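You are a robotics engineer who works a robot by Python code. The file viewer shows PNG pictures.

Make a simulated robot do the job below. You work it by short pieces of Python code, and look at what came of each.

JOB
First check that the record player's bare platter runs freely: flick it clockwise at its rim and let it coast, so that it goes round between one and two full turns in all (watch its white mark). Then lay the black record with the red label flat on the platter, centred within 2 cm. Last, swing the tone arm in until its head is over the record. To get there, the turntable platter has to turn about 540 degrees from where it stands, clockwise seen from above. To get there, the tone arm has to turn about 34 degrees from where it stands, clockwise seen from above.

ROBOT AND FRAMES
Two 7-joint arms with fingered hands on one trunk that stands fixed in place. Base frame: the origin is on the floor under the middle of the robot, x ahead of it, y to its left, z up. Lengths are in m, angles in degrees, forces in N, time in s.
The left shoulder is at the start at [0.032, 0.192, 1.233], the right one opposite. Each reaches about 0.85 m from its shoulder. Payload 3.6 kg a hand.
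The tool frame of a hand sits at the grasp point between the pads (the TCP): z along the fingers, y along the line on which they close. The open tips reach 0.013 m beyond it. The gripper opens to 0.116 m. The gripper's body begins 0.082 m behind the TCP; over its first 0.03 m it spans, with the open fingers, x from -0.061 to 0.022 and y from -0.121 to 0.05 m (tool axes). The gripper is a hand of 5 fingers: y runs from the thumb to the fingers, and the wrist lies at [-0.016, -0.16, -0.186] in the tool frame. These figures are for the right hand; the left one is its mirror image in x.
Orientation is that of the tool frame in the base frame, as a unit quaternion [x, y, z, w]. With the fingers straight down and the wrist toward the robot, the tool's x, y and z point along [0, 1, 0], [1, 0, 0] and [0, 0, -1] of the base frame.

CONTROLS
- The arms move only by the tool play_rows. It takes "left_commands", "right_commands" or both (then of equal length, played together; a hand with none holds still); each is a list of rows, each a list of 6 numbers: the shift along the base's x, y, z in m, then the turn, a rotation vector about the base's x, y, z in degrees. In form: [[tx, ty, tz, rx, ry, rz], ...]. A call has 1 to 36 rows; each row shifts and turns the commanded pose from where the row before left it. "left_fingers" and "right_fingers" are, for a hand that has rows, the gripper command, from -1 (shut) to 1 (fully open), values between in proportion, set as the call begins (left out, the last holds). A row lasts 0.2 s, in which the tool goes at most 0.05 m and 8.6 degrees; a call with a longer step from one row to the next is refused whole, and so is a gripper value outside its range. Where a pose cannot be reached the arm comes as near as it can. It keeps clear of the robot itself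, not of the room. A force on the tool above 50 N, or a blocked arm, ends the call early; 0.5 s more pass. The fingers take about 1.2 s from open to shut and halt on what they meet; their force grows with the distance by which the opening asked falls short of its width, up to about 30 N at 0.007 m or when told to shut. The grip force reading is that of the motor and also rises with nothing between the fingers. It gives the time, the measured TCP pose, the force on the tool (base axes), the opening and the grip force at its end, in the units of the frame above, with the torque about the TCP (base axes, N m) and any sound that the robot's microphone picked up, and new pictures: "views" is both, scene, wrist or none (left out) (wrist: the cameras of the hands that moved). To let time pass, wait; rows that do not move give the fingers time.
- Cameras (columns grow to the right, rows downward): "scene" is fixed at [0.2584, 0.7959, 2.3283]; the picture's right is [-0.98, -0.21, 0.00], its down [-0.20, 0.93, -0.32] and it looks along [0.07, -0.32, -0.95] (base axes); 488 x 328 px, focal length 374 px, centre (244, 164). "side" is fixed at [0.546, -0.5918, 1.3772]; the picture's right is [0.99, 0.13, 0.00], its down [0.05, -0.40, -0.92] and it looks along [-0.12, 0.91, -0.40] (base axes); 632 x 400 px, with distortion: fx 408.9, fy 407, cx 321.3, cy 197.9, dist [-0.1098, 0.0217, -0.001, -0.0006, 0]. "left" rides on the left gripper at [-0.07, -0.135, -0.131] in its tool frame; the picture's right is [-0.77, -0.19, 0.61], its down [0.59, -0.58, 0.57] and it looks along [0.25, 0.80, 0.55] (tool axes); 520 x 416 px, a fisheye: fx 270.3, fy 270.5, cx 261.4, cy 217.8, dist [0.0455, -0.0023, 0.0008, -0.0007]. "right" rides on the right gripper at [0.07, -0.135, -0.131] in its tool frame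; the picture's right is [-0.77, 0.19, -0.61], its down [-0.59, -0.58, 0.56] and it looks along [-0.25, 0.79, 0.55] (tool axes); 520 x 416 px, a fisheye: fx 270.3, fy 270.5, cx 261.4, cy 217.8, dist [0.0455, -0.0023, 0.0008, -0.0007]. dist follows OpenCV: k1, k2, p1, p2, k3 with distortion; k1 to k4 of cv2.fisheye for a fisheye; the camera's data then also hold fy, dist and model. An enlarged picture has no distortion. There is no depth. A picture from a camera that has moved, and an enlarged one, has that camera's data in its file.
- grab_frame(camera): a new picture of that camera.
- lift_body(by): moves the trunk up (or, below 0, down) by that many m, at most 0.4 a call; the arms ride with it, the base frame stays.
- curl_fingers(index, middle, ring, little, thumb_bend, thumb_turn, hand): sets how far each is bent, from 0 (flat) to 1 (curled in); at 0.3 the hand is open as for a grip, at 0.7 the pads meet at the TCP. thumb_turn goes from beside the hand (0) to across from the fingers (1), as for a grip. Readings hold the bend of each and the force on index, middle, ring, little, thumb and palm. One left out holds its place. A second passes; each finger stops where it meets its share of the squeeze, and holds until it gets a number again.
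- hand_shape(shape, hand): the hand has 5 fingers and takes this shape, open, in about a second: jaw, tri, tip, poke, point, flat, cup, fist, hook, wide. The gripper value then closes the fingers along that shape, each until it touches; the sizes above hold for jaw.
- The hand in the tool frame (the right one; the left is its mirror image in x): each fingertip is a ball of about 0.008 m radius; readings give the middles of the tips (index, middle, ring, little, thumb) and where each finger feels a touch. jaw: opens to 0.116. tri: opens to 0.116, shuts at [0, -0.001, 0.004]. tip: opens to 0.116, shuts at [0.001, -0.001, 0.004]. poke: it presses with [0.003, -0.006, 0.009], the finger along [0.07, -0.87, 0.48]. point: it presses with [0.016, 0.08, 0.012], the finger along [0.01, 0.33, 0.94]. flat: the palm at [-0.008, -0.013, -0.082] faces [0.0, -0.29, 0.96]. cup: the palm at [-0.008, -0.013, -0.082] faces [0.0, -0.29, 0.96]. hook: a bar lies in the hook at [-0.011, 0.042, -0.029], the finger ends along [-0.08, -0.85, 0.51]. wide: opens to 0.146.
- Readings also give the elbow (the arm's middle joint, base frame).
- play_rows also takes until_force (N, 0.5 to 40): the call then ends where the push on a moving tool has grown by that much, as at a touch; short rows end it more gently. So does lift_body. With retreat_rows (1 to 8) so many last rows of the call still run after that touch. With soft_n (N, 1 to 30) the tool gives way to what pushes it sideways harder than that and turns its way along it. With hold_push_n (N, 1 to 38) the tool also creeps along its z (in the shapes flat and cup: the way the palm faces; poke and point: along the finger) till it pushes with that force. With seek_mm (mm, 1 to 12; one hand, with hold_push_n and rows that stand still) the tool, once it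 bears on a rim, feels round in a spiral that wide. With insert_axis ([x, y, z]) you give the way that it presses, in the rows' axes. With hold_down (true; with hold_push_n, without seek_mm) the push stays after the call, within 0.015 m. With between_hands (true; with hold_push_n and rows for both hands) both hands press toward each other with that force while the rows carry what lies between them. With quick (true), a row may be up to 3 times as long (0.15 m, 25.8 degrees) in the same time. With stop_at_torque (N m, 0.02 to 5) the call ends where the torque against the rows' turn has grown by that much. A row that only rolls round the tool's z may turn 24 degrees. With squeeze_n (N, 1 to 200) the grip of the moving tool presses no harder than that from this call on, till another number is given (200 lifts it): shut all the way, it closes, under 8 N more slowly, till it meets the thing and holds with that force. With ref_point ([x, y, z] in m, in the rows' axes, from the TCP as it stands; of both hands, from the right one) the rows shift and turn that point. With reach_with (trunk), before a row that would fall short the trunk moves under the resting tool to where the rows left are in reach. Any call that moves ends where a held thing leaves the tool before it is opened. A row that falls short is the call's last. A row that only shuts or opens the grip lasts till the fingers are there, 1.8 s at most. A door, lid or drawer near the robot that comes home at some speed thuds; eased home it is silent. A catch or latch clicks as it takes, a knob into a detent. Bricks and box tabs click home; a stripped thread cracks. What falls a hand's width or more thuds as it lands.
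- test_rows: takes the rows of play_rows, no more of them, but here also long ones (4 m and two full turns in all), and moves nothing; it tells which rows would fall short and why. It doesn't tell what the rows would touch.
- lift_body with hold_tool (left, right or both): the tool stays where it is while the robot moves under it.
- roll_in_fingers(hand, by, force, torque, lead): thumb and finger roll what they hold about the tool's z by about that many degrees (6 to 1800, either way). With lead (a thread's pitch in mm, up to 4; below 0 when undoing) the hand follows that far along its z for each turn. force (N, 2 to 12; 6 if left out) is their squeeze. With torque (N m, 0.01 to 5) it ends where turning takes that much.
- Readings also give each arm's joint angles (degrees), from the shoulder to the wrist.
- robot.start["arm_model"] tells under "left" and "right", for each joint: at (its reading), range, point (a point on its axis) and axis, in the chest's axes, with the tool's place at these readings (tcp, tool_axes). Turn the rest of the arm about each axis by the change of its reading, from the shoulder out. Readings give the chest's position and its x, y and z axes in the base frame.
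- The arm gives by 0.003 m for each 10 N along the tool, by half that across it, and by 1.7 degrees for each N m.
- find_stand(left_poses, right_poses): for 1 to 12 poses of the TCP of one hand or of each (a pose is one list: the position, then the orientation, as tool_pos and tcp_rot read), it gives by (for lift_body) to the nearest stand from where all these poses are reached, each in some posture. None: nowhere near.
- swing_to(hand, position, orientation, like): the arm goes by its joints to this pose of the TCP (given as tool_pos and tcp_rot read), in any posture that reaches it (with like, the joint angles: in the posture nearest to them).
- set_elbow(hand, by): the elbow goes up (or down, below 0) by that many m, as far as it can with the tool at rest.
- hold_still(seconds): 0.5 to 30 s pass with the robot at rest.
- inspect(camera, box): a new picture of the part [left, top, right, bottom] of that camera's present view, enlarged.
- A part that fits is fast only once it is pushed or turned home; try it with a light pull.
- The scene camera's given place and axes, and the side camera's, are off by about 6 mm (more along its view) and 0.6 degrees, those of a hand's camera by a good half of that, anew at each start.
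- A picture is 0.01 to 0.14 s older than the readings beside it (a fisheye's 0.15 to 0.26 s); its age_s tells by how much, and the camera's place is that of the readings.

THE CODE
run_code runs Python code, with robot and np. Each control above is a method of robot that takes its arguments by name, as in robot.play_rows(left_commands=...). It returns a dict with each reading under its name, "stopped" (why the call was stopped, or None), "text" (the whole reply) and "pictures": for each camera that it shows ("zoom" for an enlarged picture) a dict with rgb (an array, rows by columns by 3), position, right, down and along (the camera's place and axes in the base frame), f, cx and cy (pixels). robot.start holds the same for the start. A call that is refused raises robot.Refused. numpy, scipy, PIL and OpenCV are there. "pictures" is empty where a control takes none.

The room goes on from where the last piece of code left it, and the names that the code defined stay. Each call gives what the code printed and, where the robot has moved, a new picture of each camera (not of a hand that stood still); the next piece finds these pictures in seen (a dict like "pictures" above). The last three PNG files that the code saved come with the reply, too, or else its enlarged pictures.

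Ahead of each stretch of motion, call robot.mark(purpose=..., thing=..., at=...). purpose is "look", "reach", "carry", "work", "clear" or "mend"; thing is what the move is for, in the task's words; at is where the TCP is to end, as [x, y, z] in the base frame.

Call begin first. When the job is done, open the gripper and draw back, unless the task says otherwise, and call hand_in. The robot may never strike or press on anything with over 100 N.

Request:
begin()

```text
The code runs in /workdir/runs/start0.
time: 0.0
left_tool_pos: [0.3303, 0.4997, 1.2093]
left_tcp_rot: [0.707, 0.707, 0.0, 0.0]
left_force: [0.0, 0.3, -0.5]
left_ft_torque: [-0.04, -0.03, 0.04]
left_opening: 0.1161
left_gripper_force: 0.1
left_shape: jaw
left_bend: [0.3, 0.3, 0.3, 0.3, 0.3, 0.98]
left_finger forces: [0.0, 0.0, 0.0, 0.0, 0.0, 0.1]
left_fingertips: [[-0.009, 0.0662, 0.0047], [0.0102, 0.0649, 0.0048], [0.0277, 0.0661, 0.0008], [0.0445, 0.0664, -0.0203], [0.0004, -0.0661, 0.0038]]
left_joint angles: [-19.8, 72.5, 72.0, 111.2, 90.0, -92.3, 1.9]
left_elbow: [-0.0143, 0.4947, 1.1761]
right_tool_pos: [0.6193, 0.019, 1.251]
right_tcp_rot: [0.707, 0.707, 0.0, 0.0]
right_force: [0.6, 0.3, 0.1]
right_ft_torque: [-0.01, 0.0, -0.02]
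right_opening: 0.1159
right_gripper_force: 0.0
right_shape: jaw
right_bend: [0.3, 0.3, 0.3, 0.3, 0.3, 0.98]
right_finger forces: [0.0, 0.0, 0.0, 0.0, 0.1, 0.0]
right_fingertips: [[0.0086, 0.0657, 0.0052], [-0.0095, 0.0654, 0.0048], [-0.0279, 0.067, -0.0003], [-0.0431, 0.0661, -0.0199], [-0.0003, -0.0671, 0.0037]]
right_joint angles: [106.9, 41.0, -65.6, 86.4, -116.9, 86.3, -112.2]
right_elbow: [0.3456, -0.2526, 1.3624]
trunk travel left (down, up): [-0.425, 0.337]
chest position: [0.0204, 0.0005, 1.2311]
chest axes: [[0.9979, -0.0002, -0.0642], [0.0002, 1.0, -0.0004], [0.0642, 0.0004, 0.9979]]
at 0 s; pictures: scene, right, left, side
```

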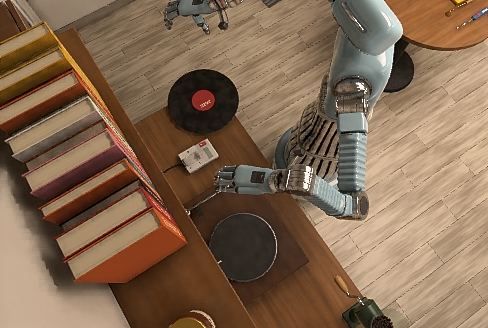

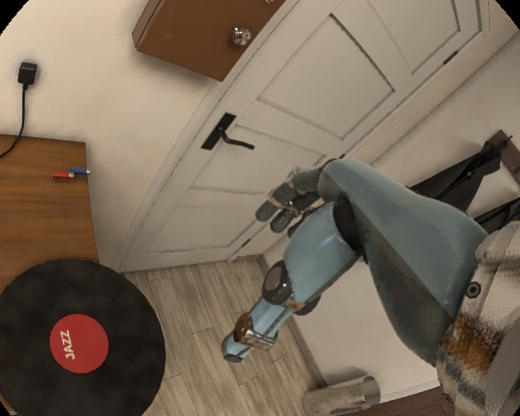

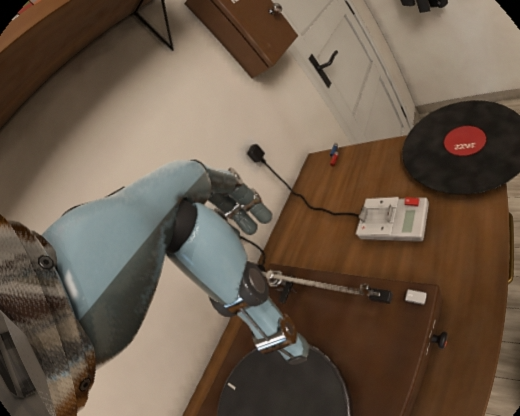

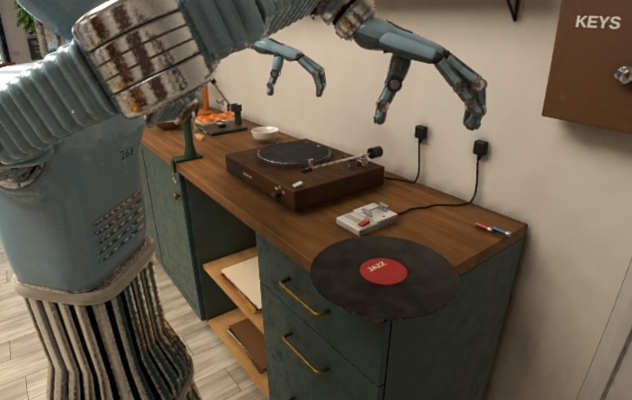

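```python
import json
print(robot.start.keys())
for k,v in robot.start['pictures'].items():
    print(k, {kk:(vv if kk!='rgb' else vv.shape) for kk,vv in v.items()})
print(json.dumps(robot.start['arm_model'],default=lambda o:np.asarray(o).tolist()))
r=robot.inspect(camera='side',box=[215,120,405,240])
r=robot.inspect(camera='scene',box=[160,170,330,310])
r=robot.inspect(camera='side',box=[290,190,530,340])
```

```text
dict_keys(['stopped', 'text', 'time', 'left_tool_pos', 'left_tcp_rot', 'left_force', 'left_ft_torque', 'left_opening', 'left_gripper_force', 'left_shape', 'left_bend', 'left_finger forces', 'left_fingertips', 'left_joint angles', 'left_elbow', 'right_tool_pos', 'right_tcp_rot', 'right_force', 'right_ft_torque', 'right_opening', 'right_gripper_force', 'right_shape', 'right_bend', 'right_finger forces', 'right_fingertips', 'right_joint angles', 'right_elbow', 'trunk travel left (down, up)', 'chest position', 'chest axes', 'pictures', 'arm_model'])
scene {'position': array([0.2584, 0.7959, 2.3283]), 'right': array([-0.9783, -0.2072,  0.    ]), 'down': array([-0.1959,  0.9253, -0.3247]), 'along': array([ 0.0673, -0.3177, -0.9458]), 'f': 374.5, 'cx': 244.0, 'cy': 164.0, 'age_s': 0.101, 'rgb': (328, 488, 3)}
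right {'position': array([0.4848, 0.0889, 1.3814]), 'right': array([ 0.1874, -0.7692,  0.6109]), 'down': array([-0.5774, -0.5894, -0.565 ]), 'along': array([ 0.7947, -0.2469, -0.5546]), 'f': 270.3, 'cx': 261.4, 'cy': 217.8, 'fy': 270.5, 'dist': array([ 0.0455, -0.0023,  0.0008, -0.0007]), 'model': 'fisheye', 'age_s': 0.194, 'rgb': (416, 520, 3)}
left {'position': array([0.1953, 0.4307, 1.3402]), 'right': array([-0.1872, -0.7704, -0.6094]), 'down': array([-0.577 ,  0.5882, -0.5666]), 'along': array([ 0.795 ,  0.2455, -0.5547]), 'f': 270.3, 'cx': 261.4, 'cy': 217.8, 'fy': 270.5, 'dist': array([ 0.0455, -0.0023,  0.0008, -0.0007]), 'model': 'fisheye', 'age_s': 0.226, 'rgb': (416, 520, 3)}
side {'position': array([ 0.546 , -0.5918,  1.3772]), 'right': array([0.9916, 0.1295, 0.    ]), 'down': array([ 0.0518, -0.397 , -0.9164]), 'along': array([-0.1186,  0.9087, -0.4003]), 'f': 408.9, 'cx': 321.3, 'cy': 197.9, 'fy': 407.0, 'dist': array([-0.1098,  0.0217, -0.001 , -0.0006,  0.    ]), 'model': 'radial', 'age_s': 0.098, 'rgb': (400, 632, 3)}
{"left": {"at": [-19.78, 72.48, 72.02, 111.22, 89.96, -92.34, 1.89], "range": [[-66.0, 170.0], [-23.0, 147.0], [-147.0, 147.0], [2.0, 144.0], [-164.0, 164.0], [-115.0, 115.0], [-172.0, 172.0]], "point": [[0.0196, 0.1241, 0.0001], [0.0128, 0.1917, 0.0013], [-0.0052, 0.2801, -0.0239], [-0.0311, 0.4958, -0.0603], [0.0236, 0.5219, 0.015], [0.1386, 0.5153, 0.1734], [0.1817, 0.5153, 0.1393]], "axis": [[0.0001, -0.9552, -0.2959], [0.9411, 0.1002, -0.323], [0.1927, -0.9438, 0.2686], [0.8093, -0.002, -0.5874], [-0.5871, 0.0335, -0.8088], [-0.0207, -0.9994, -0.0264], [-0.7846, -0.0002, 0.62]], "slides": [false, false, false, false, false, false, false], "tcp": [0.3103, 0.4992, -0.0022], "tool_axes": [[0.0002, 1.0, 0.0005], [0.9979, -0.0002, 0.0643], [0.0643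, 0.0005, -0.9979]]}, "right": {"at": [106.95, 40.97, -65.6, 86.44, -116.87, 86.3, -112.25], "range": [[-66.0, 170.0], [-23.0, 147.0], [-147.0, 147.0], [2.0, 144.0], [-164.0, 164.0], [-115.0, 115.0], [-172.0, 172.0]], "point": [[0.0196, -0.1251, 0.0], [0.0389, -0.1855, 0.0248], [0.1208, -0.2142, 0.0598], [0.3187, -0.2536, 0.1483], [0.37, -0.1791, 0.1825], [0.4257, 0.0018, 0.2327], [0.4688, 0.0019, 0.1986]], "axis": [[-0.0001, -0.9555, 0.2951], [0.2917, -0.2823, -0.9139], [0.8753, -0.3065, 0.3741], [-0.425, -0.1185, 0.8974], [0.2846, 0.9236, 0.2568], [-0.5744, 0.3788, -0.7257], [0.7843, 0.0007, -0.6204]], "slides": [false, false, false, false, false, false, false], "tcp": [0.5974, 0.0182, 0.057], "tool_axes": [[-0.0004, 1.0, 0.0005], [0.998, 0.0004, 0.0637], [0.0637, 0.0006, -0.998]]}}
at 0 s; pictures: 002_zoom.png, 003_zoom.png, 004_zoom.png
```

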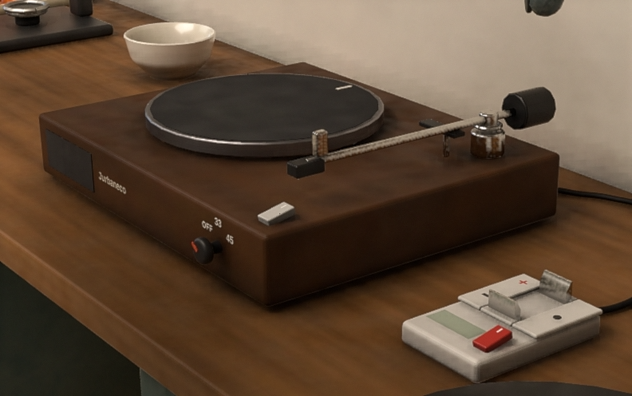

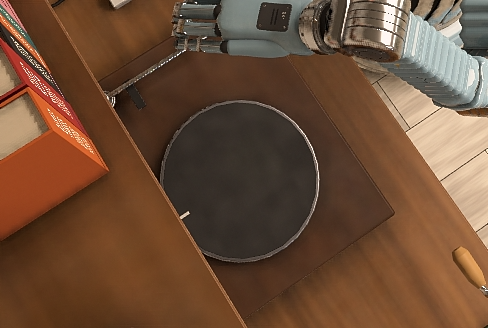

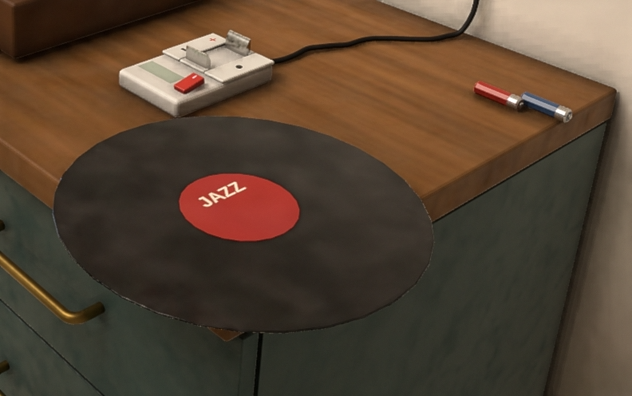

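```python
import cv2, os
from PIL import Image, ImageDraw
from scipy.spatial.transform import Rotation as R
from scipy.optimize import least_squares
np.set_printoptions(precision=4,suppress=True,linewidth=160)
def cam_R(c):
    return np.stack([c['right'],c['down'],c['along']]).astype(float)
def proj(c,P):
    P=np.atleast_2d(np.array(P,float)); X=(P-c['position'])@cam_R(c).T
    fx=c['f']; fy=c.get('fy',fx); m=c.get('model')
    if m=='fisheye':
        r=np.hypot(X[:,0],X[:,1]); th=np.arctan2(r,X[:,2]); k=c['dist']
        td=th*(1+k[0]*th**2+k[1]*th**4+k[2]*th**6+k[3]*th**8)
        x=X[:,0]/np.maximum(r,1e-9)*td; y=X[:,1]/np.maximum(r,1e-9)*td
    else:
        x=X[:,0]/X[:,2]; y=X[:,1]/X[:,2]
        if m=='radial':
            k1,k2,p1,p2,k3=c['dist']; r2=x*x+y*y; s=1+k1*r2+k2*r2**2+k3*r2**3
            x,y=x*s+2*p1*x*y+p2*(r2+2*x*x), y*s+p1*(r2+2*y*y)+2*p2*x*y
    return np.stack([fx*x+c['cx'],fy*y+c['cy']],1)
def ray(c,uv):
    uv=np.atleast_2d(np.array(uv,float)); fx=c['f']; fy=c.get('fy',fx); m=c.get('model')
    x=(uv[:,0]-c['cx'])/fx; y=(uv[:,1]-c['cy'])/fy
    if m=='fisheye':
        td=np.hypot(x,y); th=td.copy(); k=c['dist']
        for _ in range(30): th=td/(1+k[0]*th**2+k[1]*th**4+k[2]*th**6+k[3]*th**8)
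        s=np.sin(th)/np.maximum(td,1e-9); d=np.stack([x*s,y*s,np.cos(th)],1)
    else:
        if m=='radial':
            k1,k2,p1,p2,k3=c['dist']; x0,y0=x.copy(),y.copy()
            for _ in range(30):
                r2=x*x+y*y; s=1+k1*r2+k2*r2**2+k3*r2**3
                x,y=(x0-2*p1*x*y-p2*(r2+2*x*x))/s,(y0-p1*(r2+2*y*y)-2*p2*x*y)/s
        d=np.stack([x,y,np.ones_like(x)],1)
    d=d@cam_R(c); return d/np.linalg.norm(d,axis=1,keepdims=True)
def onz(c,uv,z):
    d=ray(c,uv); t=(z-c['position'][2])/d[:,2]; return c['position']+d*t[:,None]
def tri(obs):
    A=np.zeros((3,3)); b=np.zeros(3)
    for c,uv in obs:
        d=ray(c,uv)[0]; M=np.eye(3)-np.outer(d,d); A+=M; b+=M@c['position']
    p=np.linalg.solve(A,b)
    res=[np.linalg.norm(np.cross(ray(c,uv)[0],p-c['position'])) for c,uv in obs]
    return p,np.array(res)
def zoom(cam,box):
    r=robot.inspect(camera=cam,box=box); return r['pictures']['zoom']
def save(img,name,s=1):
    im=Image.fromarray(np.asarray(img).astype(np.uint8))
    if s!=1: im=im.resize((int(im.width*s),int(im.height*s)),Image.BICUBIC)
    im.save(name)
S0=robot.start['pictures']
zl1=zoom('left',[210,240,470,416]); zl2=zoom('left',[380,80,520,210]); zr1=zoom('right',[0,240,220,416])
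for z in (zl1,zl2,zr1): print({kk:(vv if kk!='rgb' else vv.shape) for kk,vv in z.items()})
```

```text
{'position': array([0.1953, 0.4307, 1.3402]), 'right': array([-0.1872, -0.7704, -0.6094]), 'down': array([-0.577 ,  0.5882, -0.5666]), 'along': array([ 0.795 ,  0.2455, -0.5547]), 'f': 369.9, 'cx': 84.4, 'cy': 37.7, 'age_s': 0.226, 'rgb': (520, 520, 3)}
{'position': array([0.1953, 0.4307, 1.3402]), 'right': array([-0.1872, -0.7704, -0.6094]), 'down': array([-0.577 ,  0.5882, -0.5666]), 'along': array([ 0.795 ,  0.2455, -0.5547]), 'f': 507.3, 'cx': -236.1, 'cy': 468.8, 'age_s': 0.226, 'rgb': (520, 520, 3)}
{'position': array([0.4848, 0.0889, 1.3814]), 'right': array([ 0.1874, -0.7692,  0.6109]), 'down': array([-0.5774, -0.5894, -0.565 ]), 'along': array([ 0.7947, -0.2469, -0.5546]), 'f': 252.2, 'cx': 540.6, 'cy': -21.1, 'age_s': 0.194, 'rgb': (520, 520, 3)}
at 0 s; pictures: 005_zoom.png, 006_zoom.png, 007_zoom.png
```

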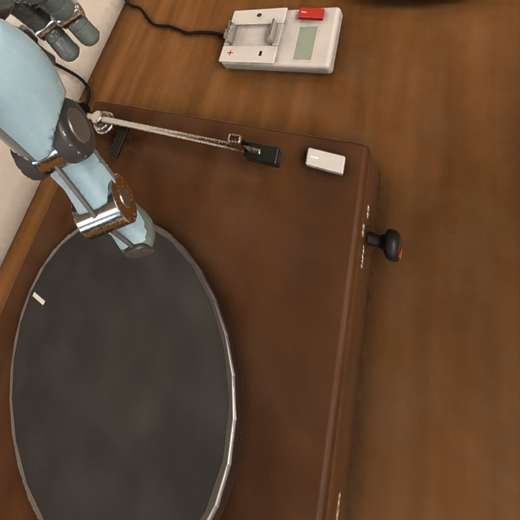

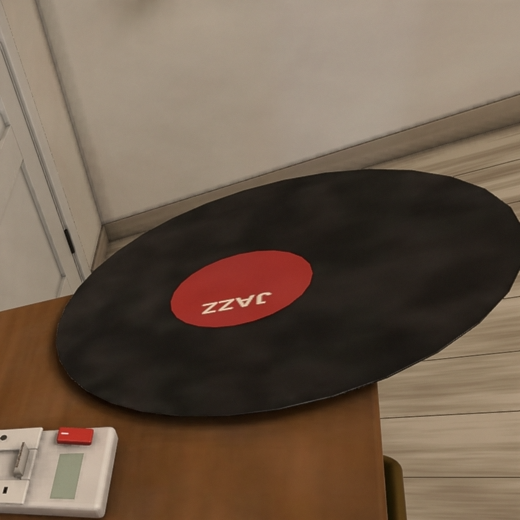

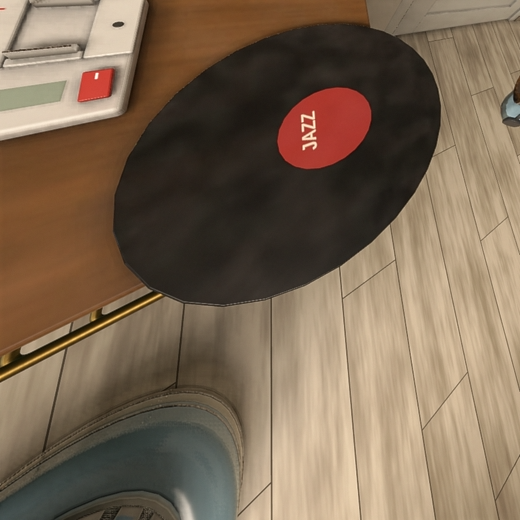

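```python
zs_tt=zoom('side',[215,120,405,240]); 
zs_rec=zoom('side',[300,225,470,335]); zc_rec=zoom('scene',[150,60,260,180])
def red_center(c,box=None):
    im=c['rgb'].astype(float); m=(im[...,0]>90)&(im[...,0]>2.2*im[...,1])&(im[...,0]>2.2*im[...,2])&(im[...,1]<im[...,2]*1.25+4)
    n,l,st,ce=cv2.connectedComponentsWithStats(m.astype(np.uint8))
    if box is not None:
        idx=[i for i in range(1,n) if box[0]<ce[i][0]<box[2] and box[1]<ce[i][1]<box[3]]
    else: idx=list(range(1,n))
    i=max(idx,key=lambda i:st[i,4])
    cs,_=cv2.findContours((l==i).astype(np.uint8),cv2.RETR_EXTERNAL,cv2.CHAIN_APPROX_NONE)
    return cs[0][:,0,:].astype(float)
cons=[(zs_rec,red_center(zs_rec)),(zc_rec,red_center(zc_rec)),(zl2,red_center(zl2)),(zr1,red_center(zr1))]
for z in (0.78,0.8,0.82,0.84,0.86,0.88,0.9):
    print(z)
    for c,uv in cons:
        P=onz(c,uv,z)[:,:2]
        s=least_squares(lambda p:np.linalg.norm(P-p[:2],axis=1)-p[2],[*P.mean(0),0.05])
        print('   ',s.x,np.std(s.fun))
```

```text
0.78
    [0.5905 0.3139 0.0612] 0.0003685477396327206
    [0.6197 0.0079 0.0525] 0.0008145463384576657
    [0.6986 0.016  0.0614] 0.0004740843548999358
    [0.6163 0.115  0.0608] 0.00044356975644927165
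0.8
    [0.589  0.2836 0.0591] 0.0003562052165371867
    [0.6151 0.018  0.0518] 0.0008040245230671451
    [0.6806 0.0308 0.0592] 0.0004571588156318196
    [0.6119 0.1142 0.0587] 0.0004288185174586083
0.82
    [0.5876 0.2533 0.0571] 0.0003438626934416503
    [0.6104 0.0282 0.0511] 0.0007935027076766131
    [0.6627 0.0456 0.057 ] 0.0004402332763637028
    [0.6075 0.1133 0.0567] 0.00041406727846794245
0.84
    [0.5861 0.2229 0.055 ] 0.00033152017034611685
    [0.6057 0.0384 0.0504] 0.0007829808922860855
    [0.6447 0.0604 0.0548] 0.0004233077370955851
    [0.6032 0.1124 0.0547] 0.0003993160394772805
0.86
    [0.5846 0.1926 0.053 ] 0.00031917764725057835
    [0.6011 0.0486 0.0497] 0.0007724590768955596
    [0.6267 0.0752 0.0526] 0.0004063821978274707
    [0.5988 0.1115 0.0527] 0.00038456480048661417
0.88
    [0.5831 0.1623 0.0509] 0.0003068351241550384
    [0.5964 0.0587 0.0491] 0.0007619372615050284
    [0.6088 0.09   0.0505] 0.0003894566585593505
    [0.5944 0.1107 0.0506] 0.000369813561495952
0.9
    [0.5816 0.1319 0.0489] 0.000294492601059505
    [0.5917 0.0689 0.0484] 0.0007514154461145098
    [0.5908 0.1048 0.0483] 0.00037253111929123477
    [0.59   0.1098 0.0486] 0.00035506232250528616
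at 0 s; pictures: 008_zoom.png, 009_zoom.png, 010_zoom.png
```

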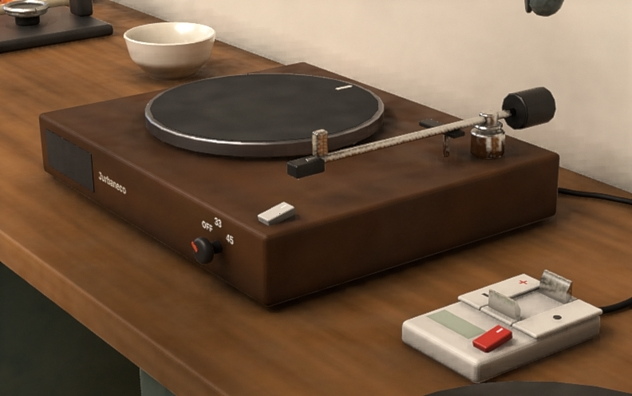

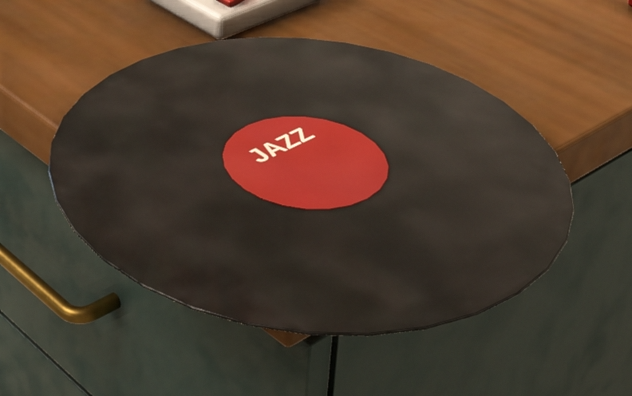

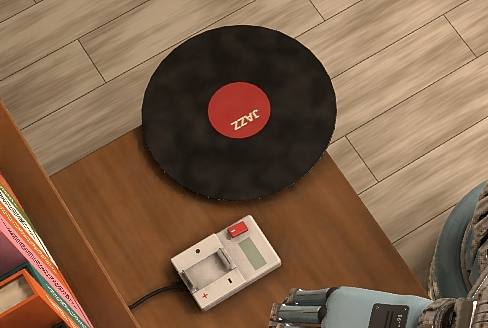

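```python
za_side=zoom('side',[290,135,395,205])
za_left=zoom('left',[255,255,440,335])
za_scene=zoom('scene',[175,160,265,230])
```

```text
at 0 s; pictures: 011_zoom.png, 012_zoom.png, 013_zoom.png
```

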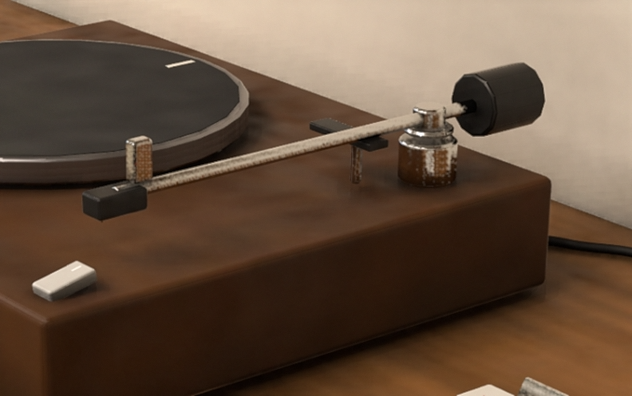

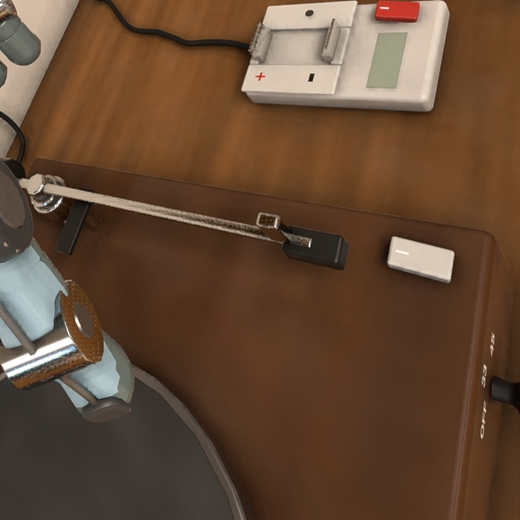

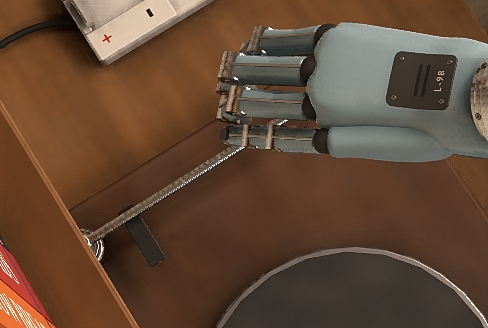

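```python
zch_side=zoom('side',[325,190,410,245])
zch_left=zoom('left',[345,180,440,255])
zch_scene=zoom('scene',[160,125,240,180])
```

```text
at 0 s; pictures: 014_zoom.png, 015_zoom.png, 016_zoom.png
```

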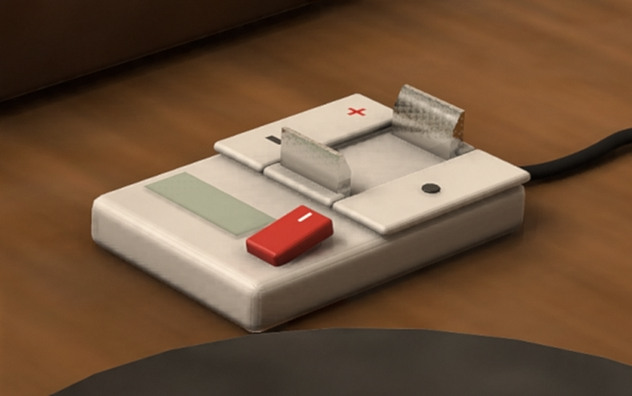

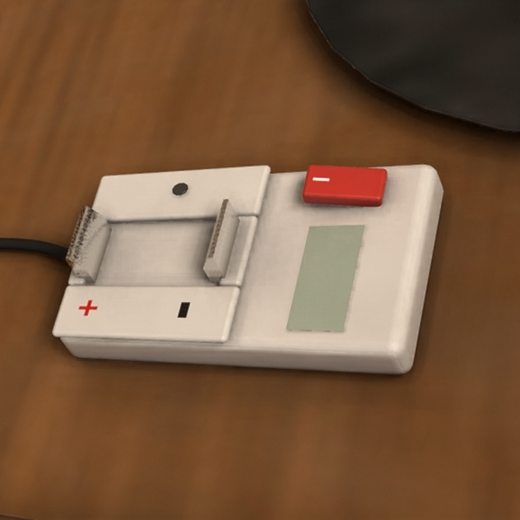

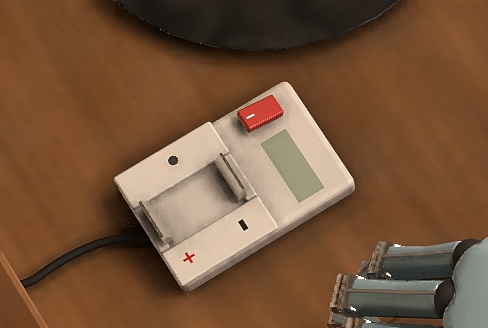

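```python
def tool(r,h):
    return np.array(r[h+'_tool_pos'],float),R.from_quat(r[h+'_tcp_rot'])
def tips(r,h):
    p,q=tool(r,h); return p+q.apply(np.array(r[h+'_fingertips']))
def overlay(c,pts,name,rad=None,s=1,lines=()):
    im=Image.fromarray(c['rgb']); 
    if s!=1: im=im.resize((im.width*s,im.height*s),Image.BICUBIC)
    d=ImageDraw.Draw(im)
    for P in pts:
        u=(proj(c,P)[0]+0.5)*s-0.5
        rr=3 if rad is None else rad*c['f']/np.dot(np.array(P)-c['position'],c['along'])*s
        d.ellipse([u[0]-rr,u[1]-rr,u[0]+rr,u[1]+rr],outline=(0,255,0))
    for L in lines:
        U=(proj(c,L)+0.5)*s-0.5; d.line([tuple(u) for u in U],fill=(255,255,0))
    im.save(name)
zh1=zoom('side',[360,50,500,140]); zh2=zoom('side',[245,35,345,105]); zh3=zoom('scene',[150,0,240,50])
overlay(zh1,tips(robot.start,'right'),'a.png',0.008); overlay(zh2,tips(robot.start,'left'),'b.png',0.008); overlay(zh3,tips(robot.start,'right'),'c.png',0.008)
for z,h in ((zh1,'right'),(zh2,'left'),(zh3,'right')): print(proj(z,tips(robot.start,h)))
```

```text
[[468.2421 302.7961]
 [478.0996 313.059 ]
 [496.7664 310.3139]
 [513.4723 259.9129]
 [ 90.0092 293.5066]]
[[444.4383 326.408 ]
 [447.1433 320.3176]
 [454.2607 306.6318]
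 [459.2367 258.4298]
 [181.9998 315.9328]]
[[105.4392 195.4822]
 [113.4075 172.1037]
 [117.2527 143.1276]
 [119.4081 103.2659]
 [310.6212 218.67  ]]
at 0 s; pictures: a.png, b.png, c.png
```

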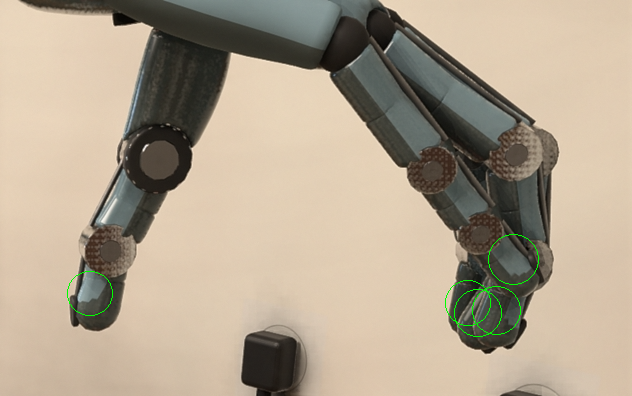

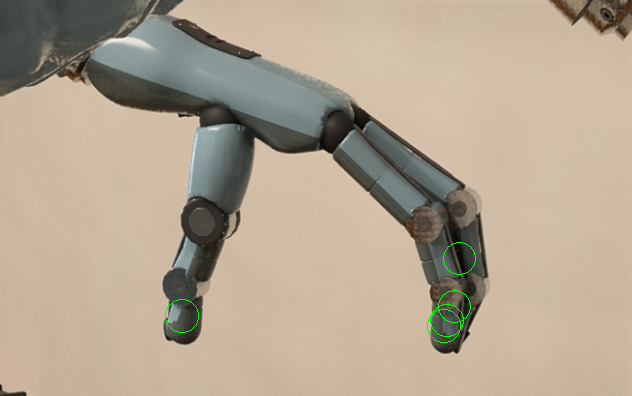

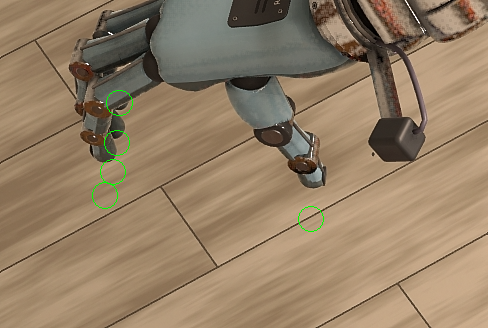

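```python
zp_scene=zoom('scene',[195,203,295,293]); zp_side=zoom('side',[248,130,342,178]); zp_left=zoom('left',[210,330,365,416])
```

```text
at 0 s; pictures: 020_zoom.png, 021_zoom.png, 022_zoom.png
```

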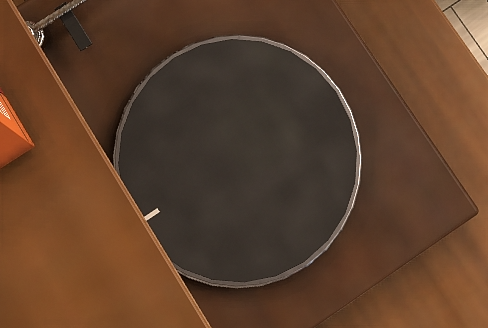

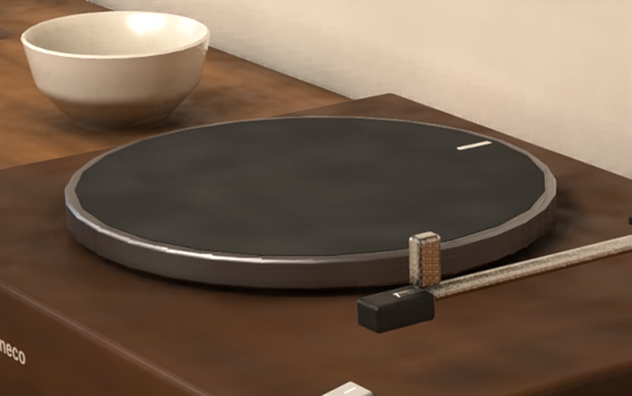

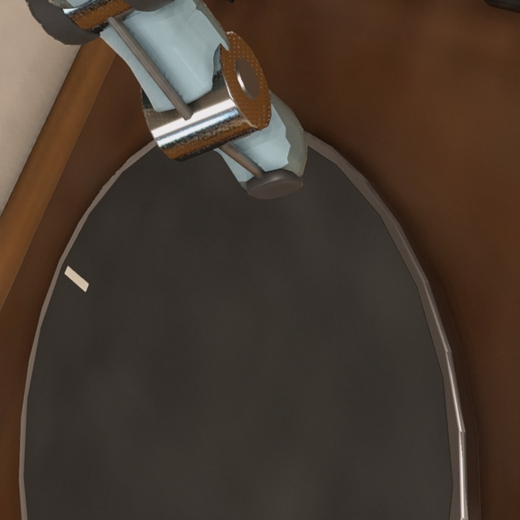

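```python
CAMS=['scene','side','left','right']
corr={k:np.zeros(6) for k in CAMS}
def fix(c,name,cr=None):
    v=(corr if cr is None else cr)[name]; M=cam_R(c); 
    # correction in the camera's own axes
    Rn=R.from_rotvec(v[:3]).as_matrix()@M
    d=dict(c); d['right'],d['down'],d['along']=Rn; d['position']=np.array(c['position'])+M.T@v[3:]
    return d
tr=tips(robot.start,'right'); tl=tips(robot.start,'left')
known=[(tr[4],zh1,'side',(96,309),4),(tr[4],zh3,'scene',(312,175),3),(tr[0],zh3,'scene',(104,149),3),(tl[4],zh2,'side',(183,327),3),(tl[0],zh2,'side',(447,337),3)]
pts={
 'dot':[(zch_side,'side',(431,188)),(zch_left,'left',(180,189)),(zch_scene,'scene',(173.5,160)),(zr1,'right',(118,24))],
 'plus':[(zch_side,'side',(356,112)),(zch_left,'left',(87.5,308)),(zch_scene,'scene',(189,258))],
 'redline':[(zch_side,'side',(304.5,217)),(zch_left,'left',(321,179.5)),(zch_scene,'scene',(250,116.5)),(zr1,'right',(97,76))],
 'mark_in':[(zp_side,'side',(458,149)),(zp_left,'left',(87.5,288)),(zp_scene,'scene',(158.5,210.5))],
 'btnline':[(za_side,'side',(76,268)),(za_left,'left',(403,252))],
 'pivot':[(za_side,'side',(428,109)),(za_left,'left',(35,184))],
 'post':[(za_side,'side',(139,139)),(za_left,'left',(268,220))],
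}
def mat_edge(c,seed,n=72,excl=None):
    # dark mat's outer boundary by radial scan
    im=cv2.GaussianBlur(c['rgb'].astype(np.float32),(0,0),0.8); out=[]
    return out
mat_pts={'scene':(zp_scene,[(236,40),(270,44),(300,58),(327,81),(345,109),(356,148),(354,190),(339,227),(311,257),(274,276),(236,282),(199,275),(120,165),(122,128),(139,92),(166,64),(201,46)]),
 'side':(zp_side,[(75,193),(84,171),(120,149),(180,130),(250,120),(330,118),(400,122),(470,132),(520,152),(543,176),(541,196),(513,219),(468,237),(380,251),(300,255),(230,252),(160,240),(100,219)]),
 'left':(zp_left,[(100,205),(126,170),(320,154),(355,183),(390,235),(420,294),(440,358),(450,440),(451,510),(26,460),(29,380),(41,315),(62,255)])}
label=[(zs_rec,'side',cons[0][1][::12]),(zc_rec,'scene',cons[1][1][::6]),(zl2,'left',cons[2][1][::12]),(zr1,'right',cons[3][1][::8])]
names=list(pts)
def unpack(x):
    cr={k:x[6*i:6*i+6] for i,k in enumerate(CAMS)}; P={n:x[24+3*i:27+3*i] for i,n in enumerate(names)}; o=24+3*len(names)
    return cr,P,x[o:o+4],x[o+4:o+8]
def circ_res(c,uv,C):
    Q=onz(c,uv,C[2]); d=Q[:,:2]-C[:2]; Q2=Q.copy(); Q2[:,:2]=C[:2]+d/np.linalg.norm(d,axis=1,keepdims=True)*C[3]
    return (proj(c,Q2)-np.array(uv)).ravel()
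def resid(x):
    cr,P,L,M=unpack(x); r=[]
    for k in CAMS:
        s=1 if k in('scene','side') else 0.55
        r+=list(cr[k][:3]/np.radians(0.6*s))+list(cr[k][3:]/(np.array([0.006,0.006,0.01])*s))
    for X,c,k,uv,sg in known: r+=list((proj(fix(c,k,cr),X)[0]-uv)/sg)
    for n in names:
        for c,k,uv in pts[n]: r+=list((proj(fix(c,k,cr),P[n])[0]-uv)/1.5)
    for c,k,uv in label: r+=list(circ_res(fix(c,k,cr),uv,L)/3)
    for k,(c,uv) in mat_pts.items(): r+=list(circ_res(fix(c,k,cr),uv,M)/3)
    return np.array(r)
x0=np.r_[np.zeros(24),np.concatenate([tri([(c,uv) for c,k,uv in pts[n]])[0] for n in names]),[0.587,0.11,0.905,0.048],[0.29,0.63,0.97,0.12]]
sol=least_squares(resid,x0,x_scale=0.01)
corr,PP,LAB,MAT=unpack(sol.x)
for k in CAMS: print(k,np.degrees(corr[k][:3]),corr[k][3:])
for n in names: print(n,PP[n],[np.round(proj(fix(c,k),PP[n])[0]-uv,1) for c,k,uv in pts[n]])
print('label',LAB,'mat',MAT, 'cost',sol.cost)
for X,c,k,uv,sg in known: print(proj(fix(c,k),X)[0]-uv)
```

```text
scene [ 0.9325  0.1024 -0.0932] [-0.0012  0.0019  0.0108]
side [-0.0449 -0.1207  0.2364] [-0.0023 -0.0041 -0.0004]
left [-0.2186  0.0952  0.1052] [-0.003  -0.0026 -0.0052]
right [ 0.1021  0.1001 -0.142 ] [ 0.0009 -0.0009 -0.0079]
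dot [0.5825 0.3488 0.927 ] [array([-0.6,  0.3]), array([-0.2, -0.5]), array([-0.4,  0.4]), array([ 0.1, -0.3])]
plus [0.5555 0.4121 0.9263] [array([ 0., -0.]), array([ 0.1, -0. ]), array([-0.1,  0.1])]
redline [0.539  0.3097 0.932 ] [array([0.1, 0.4]), array([ 0. , -0.2]), array([ 0.3, -0.3]), array([-0.6, -0.9])]
mark_in [0.3554 0.7304 0.9892] [array([0.2, 0.2]), array([-0.3,  0.2]), array([ 0.1, -0.5])]
btnline [0.3561 0.415  0.9813] [array([-0.,  0.]), array([-0., -0.])]
pivot [0.5163 0.597  1.0116] [array([ 0.3, -0.3]), array([0.5, 0.4])]
post [0.38   0.4601 1.0325] [array([-0.1,  0.1]), array([-0.1, -0.1])]
label [0.5805 0.1118 0.9194 0.0473] mat [0.2924 0.6675 0.989  0.1137] cost 13.296093210278192
[-1.9766 -1.2155]
[ 0.2961 -1.5541]
[0.221  1.3229]
[ 1.5097 -1.9088]
[-0.0713 -0.023 ]
at 0 s; pictures: none, as the robot has not moved
```

```python
def F(c,k): return fix(c,k)
# record rim
rim={'side':(zs_rec,[(49,170),(60,120),(90,88),(160,50),(260,37),(400,53),(500,100),(560,163),(573,215),(550,265),(480,310),(350,333),(240,321),(130,276),(70,220)]),
     'scene':(zc_rec,[(142,115),(160,65),(200,33),(245,25),(300,42),(330,80),(336,115),(322,160),(285,189),(235,200),(185,186),(150,148)]),
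     'left':(zl2,[(56,340),(75,295),(140,237),(250,187),(370,169),(470,183),(510,290),(440,350),(330,397),(200,416),(110,403)]),
     'right':(zr1,[(113,215),(135,140),(200,68),(290,27),(370,26),(425,60),(440,115),(420,185),(350,258),(230,304),(150,287)])}
s=least_squares(lambda C:np.concatenate([circ_res(F(c,k),uv,C) for k,(c,uv) in rim.items()]),[0.58,0.11,0.918,0.15],x_scale=0.01); REC=s.x; print('record',REC,np.std(s.fun))
# table corner (far right, by the wall) and front corner
zs4=zoom('side',[290,190,530,340])
print('table back corner',tri([(F(zs4,'side'),(616,88)),(F(S0['left'],'left'),(307,153))]))
print('battery red end',tri([(F(zs4,'side'),(570,115)),(F(S0['right'],'right'),(88,172)),(F(S0['left'],'left'),(335,146))]))
# table front edge lines
for z in (0.88,0.89,0.9,0.91):
    print(z)
    print(' side front edge',onz(F(zs4,'side'),[(0,139),(52,175)],z)[:,:2].ravel(), onz(F(zs_tt,'side'),[(0,232),(230,395)],z)[:,:2].ravel())
    print(' scene front edge',onz(F(zc_rec,'scene'),[(331,154),(428,295)],z)[:,:2].ravel())
    print(' side end edge',onz(F(zs4,'side'),[(426,192),(616,88)],z)[:,:2].ravel())
    print(' scene end edge',onz(F(zc_rec,'scene'),[(140,127),(50,175)],z)[:,:2].ravel())
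    print(' left front edge',onz(F(zl2,'left'),[(377,385),(387,519)],z)[:,:2].ravel(),' end',onz(F(zl2,'left'),[(0,311),(70,296)],z)[:,:2].ravel())
    print(' right end',onz(F(S0['right'],'right'),[(86,144),(98,260)],z)[:,:2].ravel(),'front',onz(F(zr1,'right'),[(0,350),(135,288)],z)[:,:2].ravel())
def ortho(c,z,x0,x1,y0,y1,res=0.001):
    xs=np.arange(x1,x0,-res); ys=np.arange(y1,y0,-res)
    X,Y=np.meshgrid(xs,ys,indexing='ij'); P=np.stack([X.ravel(),Y.ravel(),np.full(X.size,z)],1)
    U=proj(c,P).astype(np.float32)
    return cv2.remap(c['rgb'],U[:,0].reshape(X.shape),U[:,1].reshape(X.shape),cv2.INTER_CUBIC)
o=[ortho(F(S0[k],k),0.9,0.0,0.95,-0.1,0.95,0.0015) for k in ('scene','left')]
save(np.hstack(o),'a.png')
```

```text
record [0.5804 0.1123 0.9189 0.1484] 1.0093609926998994
table back corner (array([0.9651, 0.4016, 0.9047]), array([0.0015, 0.0015]))
battery red end (array([0.894 , 0.3243, 0.9073]), array([0.0029, 0.0027, 0.0006]))
0.88
 side front edge [0.3565 0.2543 0.4162 0.1974] [0.0457 0.5618 0.3384 0.2757]
 scene front edge [0.4326 0.1373 0.2446 0.3304]
 side end edge [0.7484 0.2149 0.9849 0.4499]
 scene end edge [0.7331 0.1532 0.8462 0.2601]
 left front edge [0.4546 0.1237 0.3699 0.2086]  end [0.8243 0.2195 0.7604 0.1594]
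 right end [0.9846 0.4092 0.7457 0.1741] front [0.3925 0.1928 0.4296 0.153 ]
0.89
 side front edge [0.3603 0.2375 0.4188 0.1817] [0.0557 0.5388 0.3425 0.2584]
 scene front edge [0.4314 0.1419 0.2447 0.3337]
 side end edge [0.7443 0.1988 0.9761 0.4291]
 scene end edge [0.7298 0.1577 0.8421 0.2638]
 left front edge [0.449  0.1303 0.3661 0.2133]  end [0.8108 0.224  0.7482 0.1652]
 right end [0.9746 0.4029 0.7404 0.1724] front [0.3942 0.1908 0.4306 0.1518]
0.9
 side front edge [0.364  0.2206 0.4213 0.1659] [0.0656 0.5158 0.3466 0.2411]
 scene front edge [0.4302 0.1464 0.2448 0.3369]
 side end edge [0.7402 0.1828 0.9673 0.4083]
 scene end edge [0.7265 0.1622 0.838  0.2675]
 left front edge [0.4434 0.1368 0.3623 0.2181]  end [0.7973 0.2286 0.736  0.171 ]
 right end [0.9647 0.3966 0.7352 0.1708] front [0.3959 0.1888 0.4316 0.1506]
0.91
 side front edge [0.3677 0.2037 0.4238 0.1502] [0.0755 0.4928 0.3507 0.2238]
 scene front edge [0.429  0.151  0.245  0.3401]
 side end edge [0.7361 0.1667 0.9585 0.3876]
 scene end edge [0.7232 0.1666 0.8339 0.2712]
 left front edge [0.4378 0.1434 0.3585 0.2228]  end [0.7838 0.2331 0.7239 0.1768]
 right end [0.9547 0.3903 0.7299 0.1691] front [0.3976 0.1867 0.4326 0.1493]
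at 0 s; pictures: a.png
```

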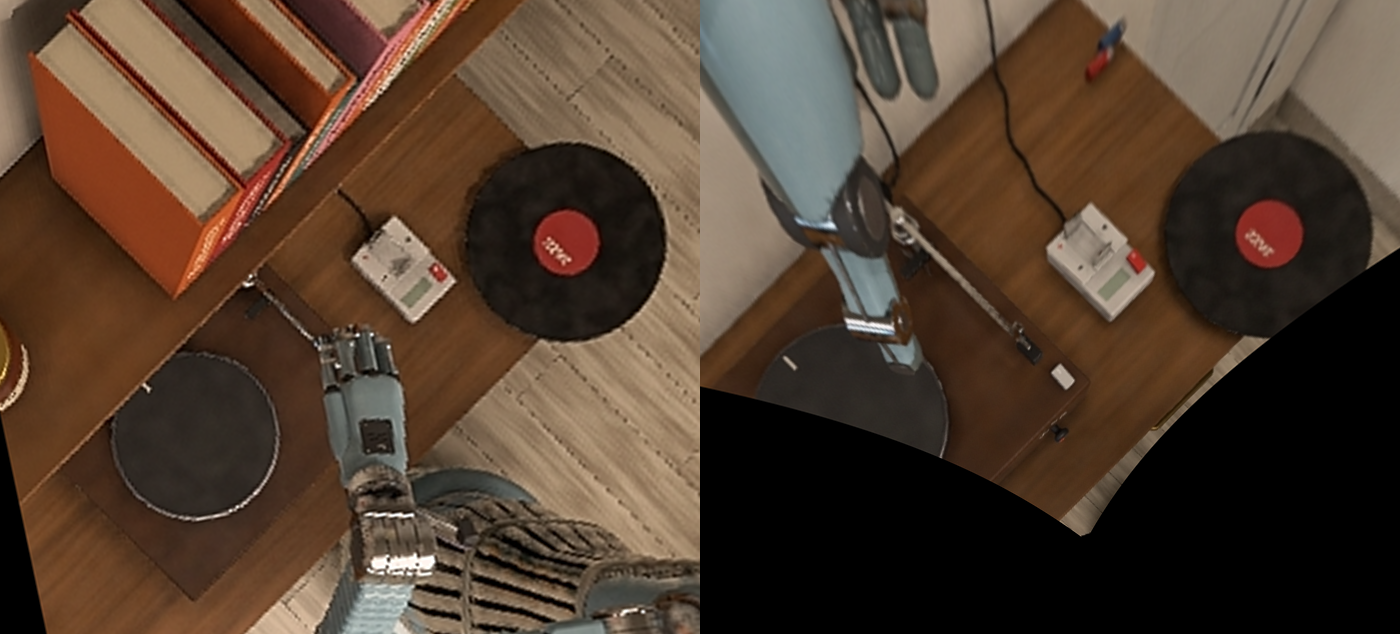

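```python
ang=np.radians(44.5); V=np.array([np.cos(ang),np.sin(ang),0]); U=np.array([np.sin(ang),-np.cos(ang),0]); Z=np.array([0,0,1.])
C=MAT[:3].copy()
def uvz(P): P=np.atleast_2d(P); return np.c_[(P-C)@U,(P-C)@V,P[:,2]]
zsc3=zoom('scene',[160,170,330,310])
print('plinth front right top',*[uvz(t) if i==0 else t for i,t in enumerate(tri([(F(za_side,'side'),(45,321)),(F(za_left,'left'),(489,238))]))])
print('plinth back right top',*[uvz(t) if i==0 else t for i,t in enumerate(tri([(F(za_side,'side'),(548,179)),(F(za_left,'left'),(36,161))]))])
print('plinth front left top',*[uvz(t) if i==0 else t for i,t in enumerate(tri([(F(zs_tt,'side'),(40,115)),(F(zp_scene,'scene'),(477,211))]))])
print('knob',*[uvz(t) if i==0 else t for i,t in enumerate(tri([(F(zs_tt,'side'),(200,251)),(F(zl1,'left'),(394,245))]))])
print('head front top (right corner)',*[uvz(t) if i==0 else t for i,t in enumerate(tri([(F(za_side,'side'),(100,199)),(F(za_left,'left'),(343,237))]))])
print('head front top (left corner)',*[uvz(t) if i==0 else t for i,t in enumerate(tri([(F(za_side,'side'),(83,192)),(F(za_left,'left'),(337,263))]))])
print('post',uvz(PP['post']),'pivot',uvz(PP['pivot']),'btn',uvz(PP['btnline']),'record',uvz(REC[:3]))
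def vert(c,uv,xy):
    d=ray(c,uv)[0]; t=np.dot(np.array(xy)-c['position'][:2],d[:2])/np.dot(d[:2],d[:2]); return c['position']+t*d
hp=tri([(F(za_side,'side'),(100,199)),(F(za_left,'left'),(343,237))])[0]
print('head bottom',vert(F(za_side,'side'),(100,221),hp[:2]))
cp=tri([(F(za_side,'side'),(45,321)),(F(za_left,'left'),(489,238))])[0]
print('plinth bottom',vert(F(zs_tt,'side'),(268,306),cp[:2]))
pe=onz(F(zp_side,'side'),[(300,263)],0.987)[0]; print('rim',uvz(pe),np.linalg.norm(pe[:2]-C[:2]),vert(F(zp_side,'side'),(300,288),pe[:2]))
print('outer rim',np.linalg.norm(onz(F(zp_side,'side'),[(65,192),(557,182)],0.987)[:,:2]-C[:2],axis=1),np.linalg.norm(onz(F(zp_scene,'scene'),[(361,160),(238,36),(236,287)],0.987)[:,:2]-C[:2],axis=1))
print('table front',uvz(np.array([0.4312,0.149,0.903])))
def ori(psi,th,roll=0):
    h=np.array([np.cos(np.radians(psi)),np.sin(np.radians(psi)),0]); t=np.radians(th)
    z=h*np.cos(t)-Z*np.sin(t); y=h*np.sin(t)+Z*np.cos(t); x=np.cross(y,z)
    return R.from_rotvec(h*np.radians(roll))*R.from_matrix(np.stack([x,y,z],1))
def hv(psi): return np.array([np.cos(np.radians(psi)),np.sin(np.radians(psi)),0])
for th in (20,30,40):
  for psi in (15,25,35,45):
    p=REC[:3]-0.125*hv(psi)+[0,0,0.02]
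    r=robot.find_stand(left_poses=[list(p)+list(ori(psi,th).as_quat())]); print('pick',th,psi,r['text'][:150])
  p=C-0.125*hv(44.5)+[0,0,0.02]
  r=robot.find_stand(left_poses=[list(p)+list(ori(44.5,th).as_quat())]); print('place',th,r['text'][:150])
```

```text
plinth front right top [[ 0.2457 -0.1638  0.9688]] [0.0003 0.0003]
plinth back right top [[0.2429 0.1679 0.969 ]] [0.0012 0.0012]
plinth front left top [[-0.1644 -0.1678  0.9675]] [0.0004 0.0004]
knob [[ 0.1805 -0.1853  0.9397]] [0.001 0.001]
head front top (right corner) [[ 0.2165 -0.1117  1.0096]] [0.0004 0.0004]
head front top (left corner) [[ 0.2024 -0.1117  1.0093]] [0.0002 0.0002]
post [[ 0.2093 -0.0829  1.0325]] pivot [[0.2072 0.1103 1.0116]] btn [[ 0.2247 -0.1315  0.9813]] record [[ 0.5979 -0.1837  0.9189]]
head bottom [0.3647 0.4348 0.9986]
plinth bottom [0.3489 0.3776 0.9073]
rim [[ 0.0956 -0.0698  0.987 ]] 0.11837934729101242 [0.3094 0.5503 0.9752]
outer rim [0.1189 0.1197] [0.1179 0.1176 0.1179]
table front [[ 0.4671 -0.2644  0.903 ]]
pick 20 15 by: 0.0
pick 20 25 by: -0.1
pick 20 35 by: -0.1
pick 20 45 by: -0.2
place 20 by: 0.0
pick 30 15 by: 0.0
pick 30 25 by: 0.0
pick 30 35 by: -0.1
pick 30 45 by: -0.1
place 30 by: 0.0
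pick 40 15 by: 0.0
pick 40 25 by: 0.0
pick 40 35 by: 0.0
pick 40 45 by: -0.1
place 40 by: 0.0
at 0 s; pictures: scene, side, 024_zoom.png
```

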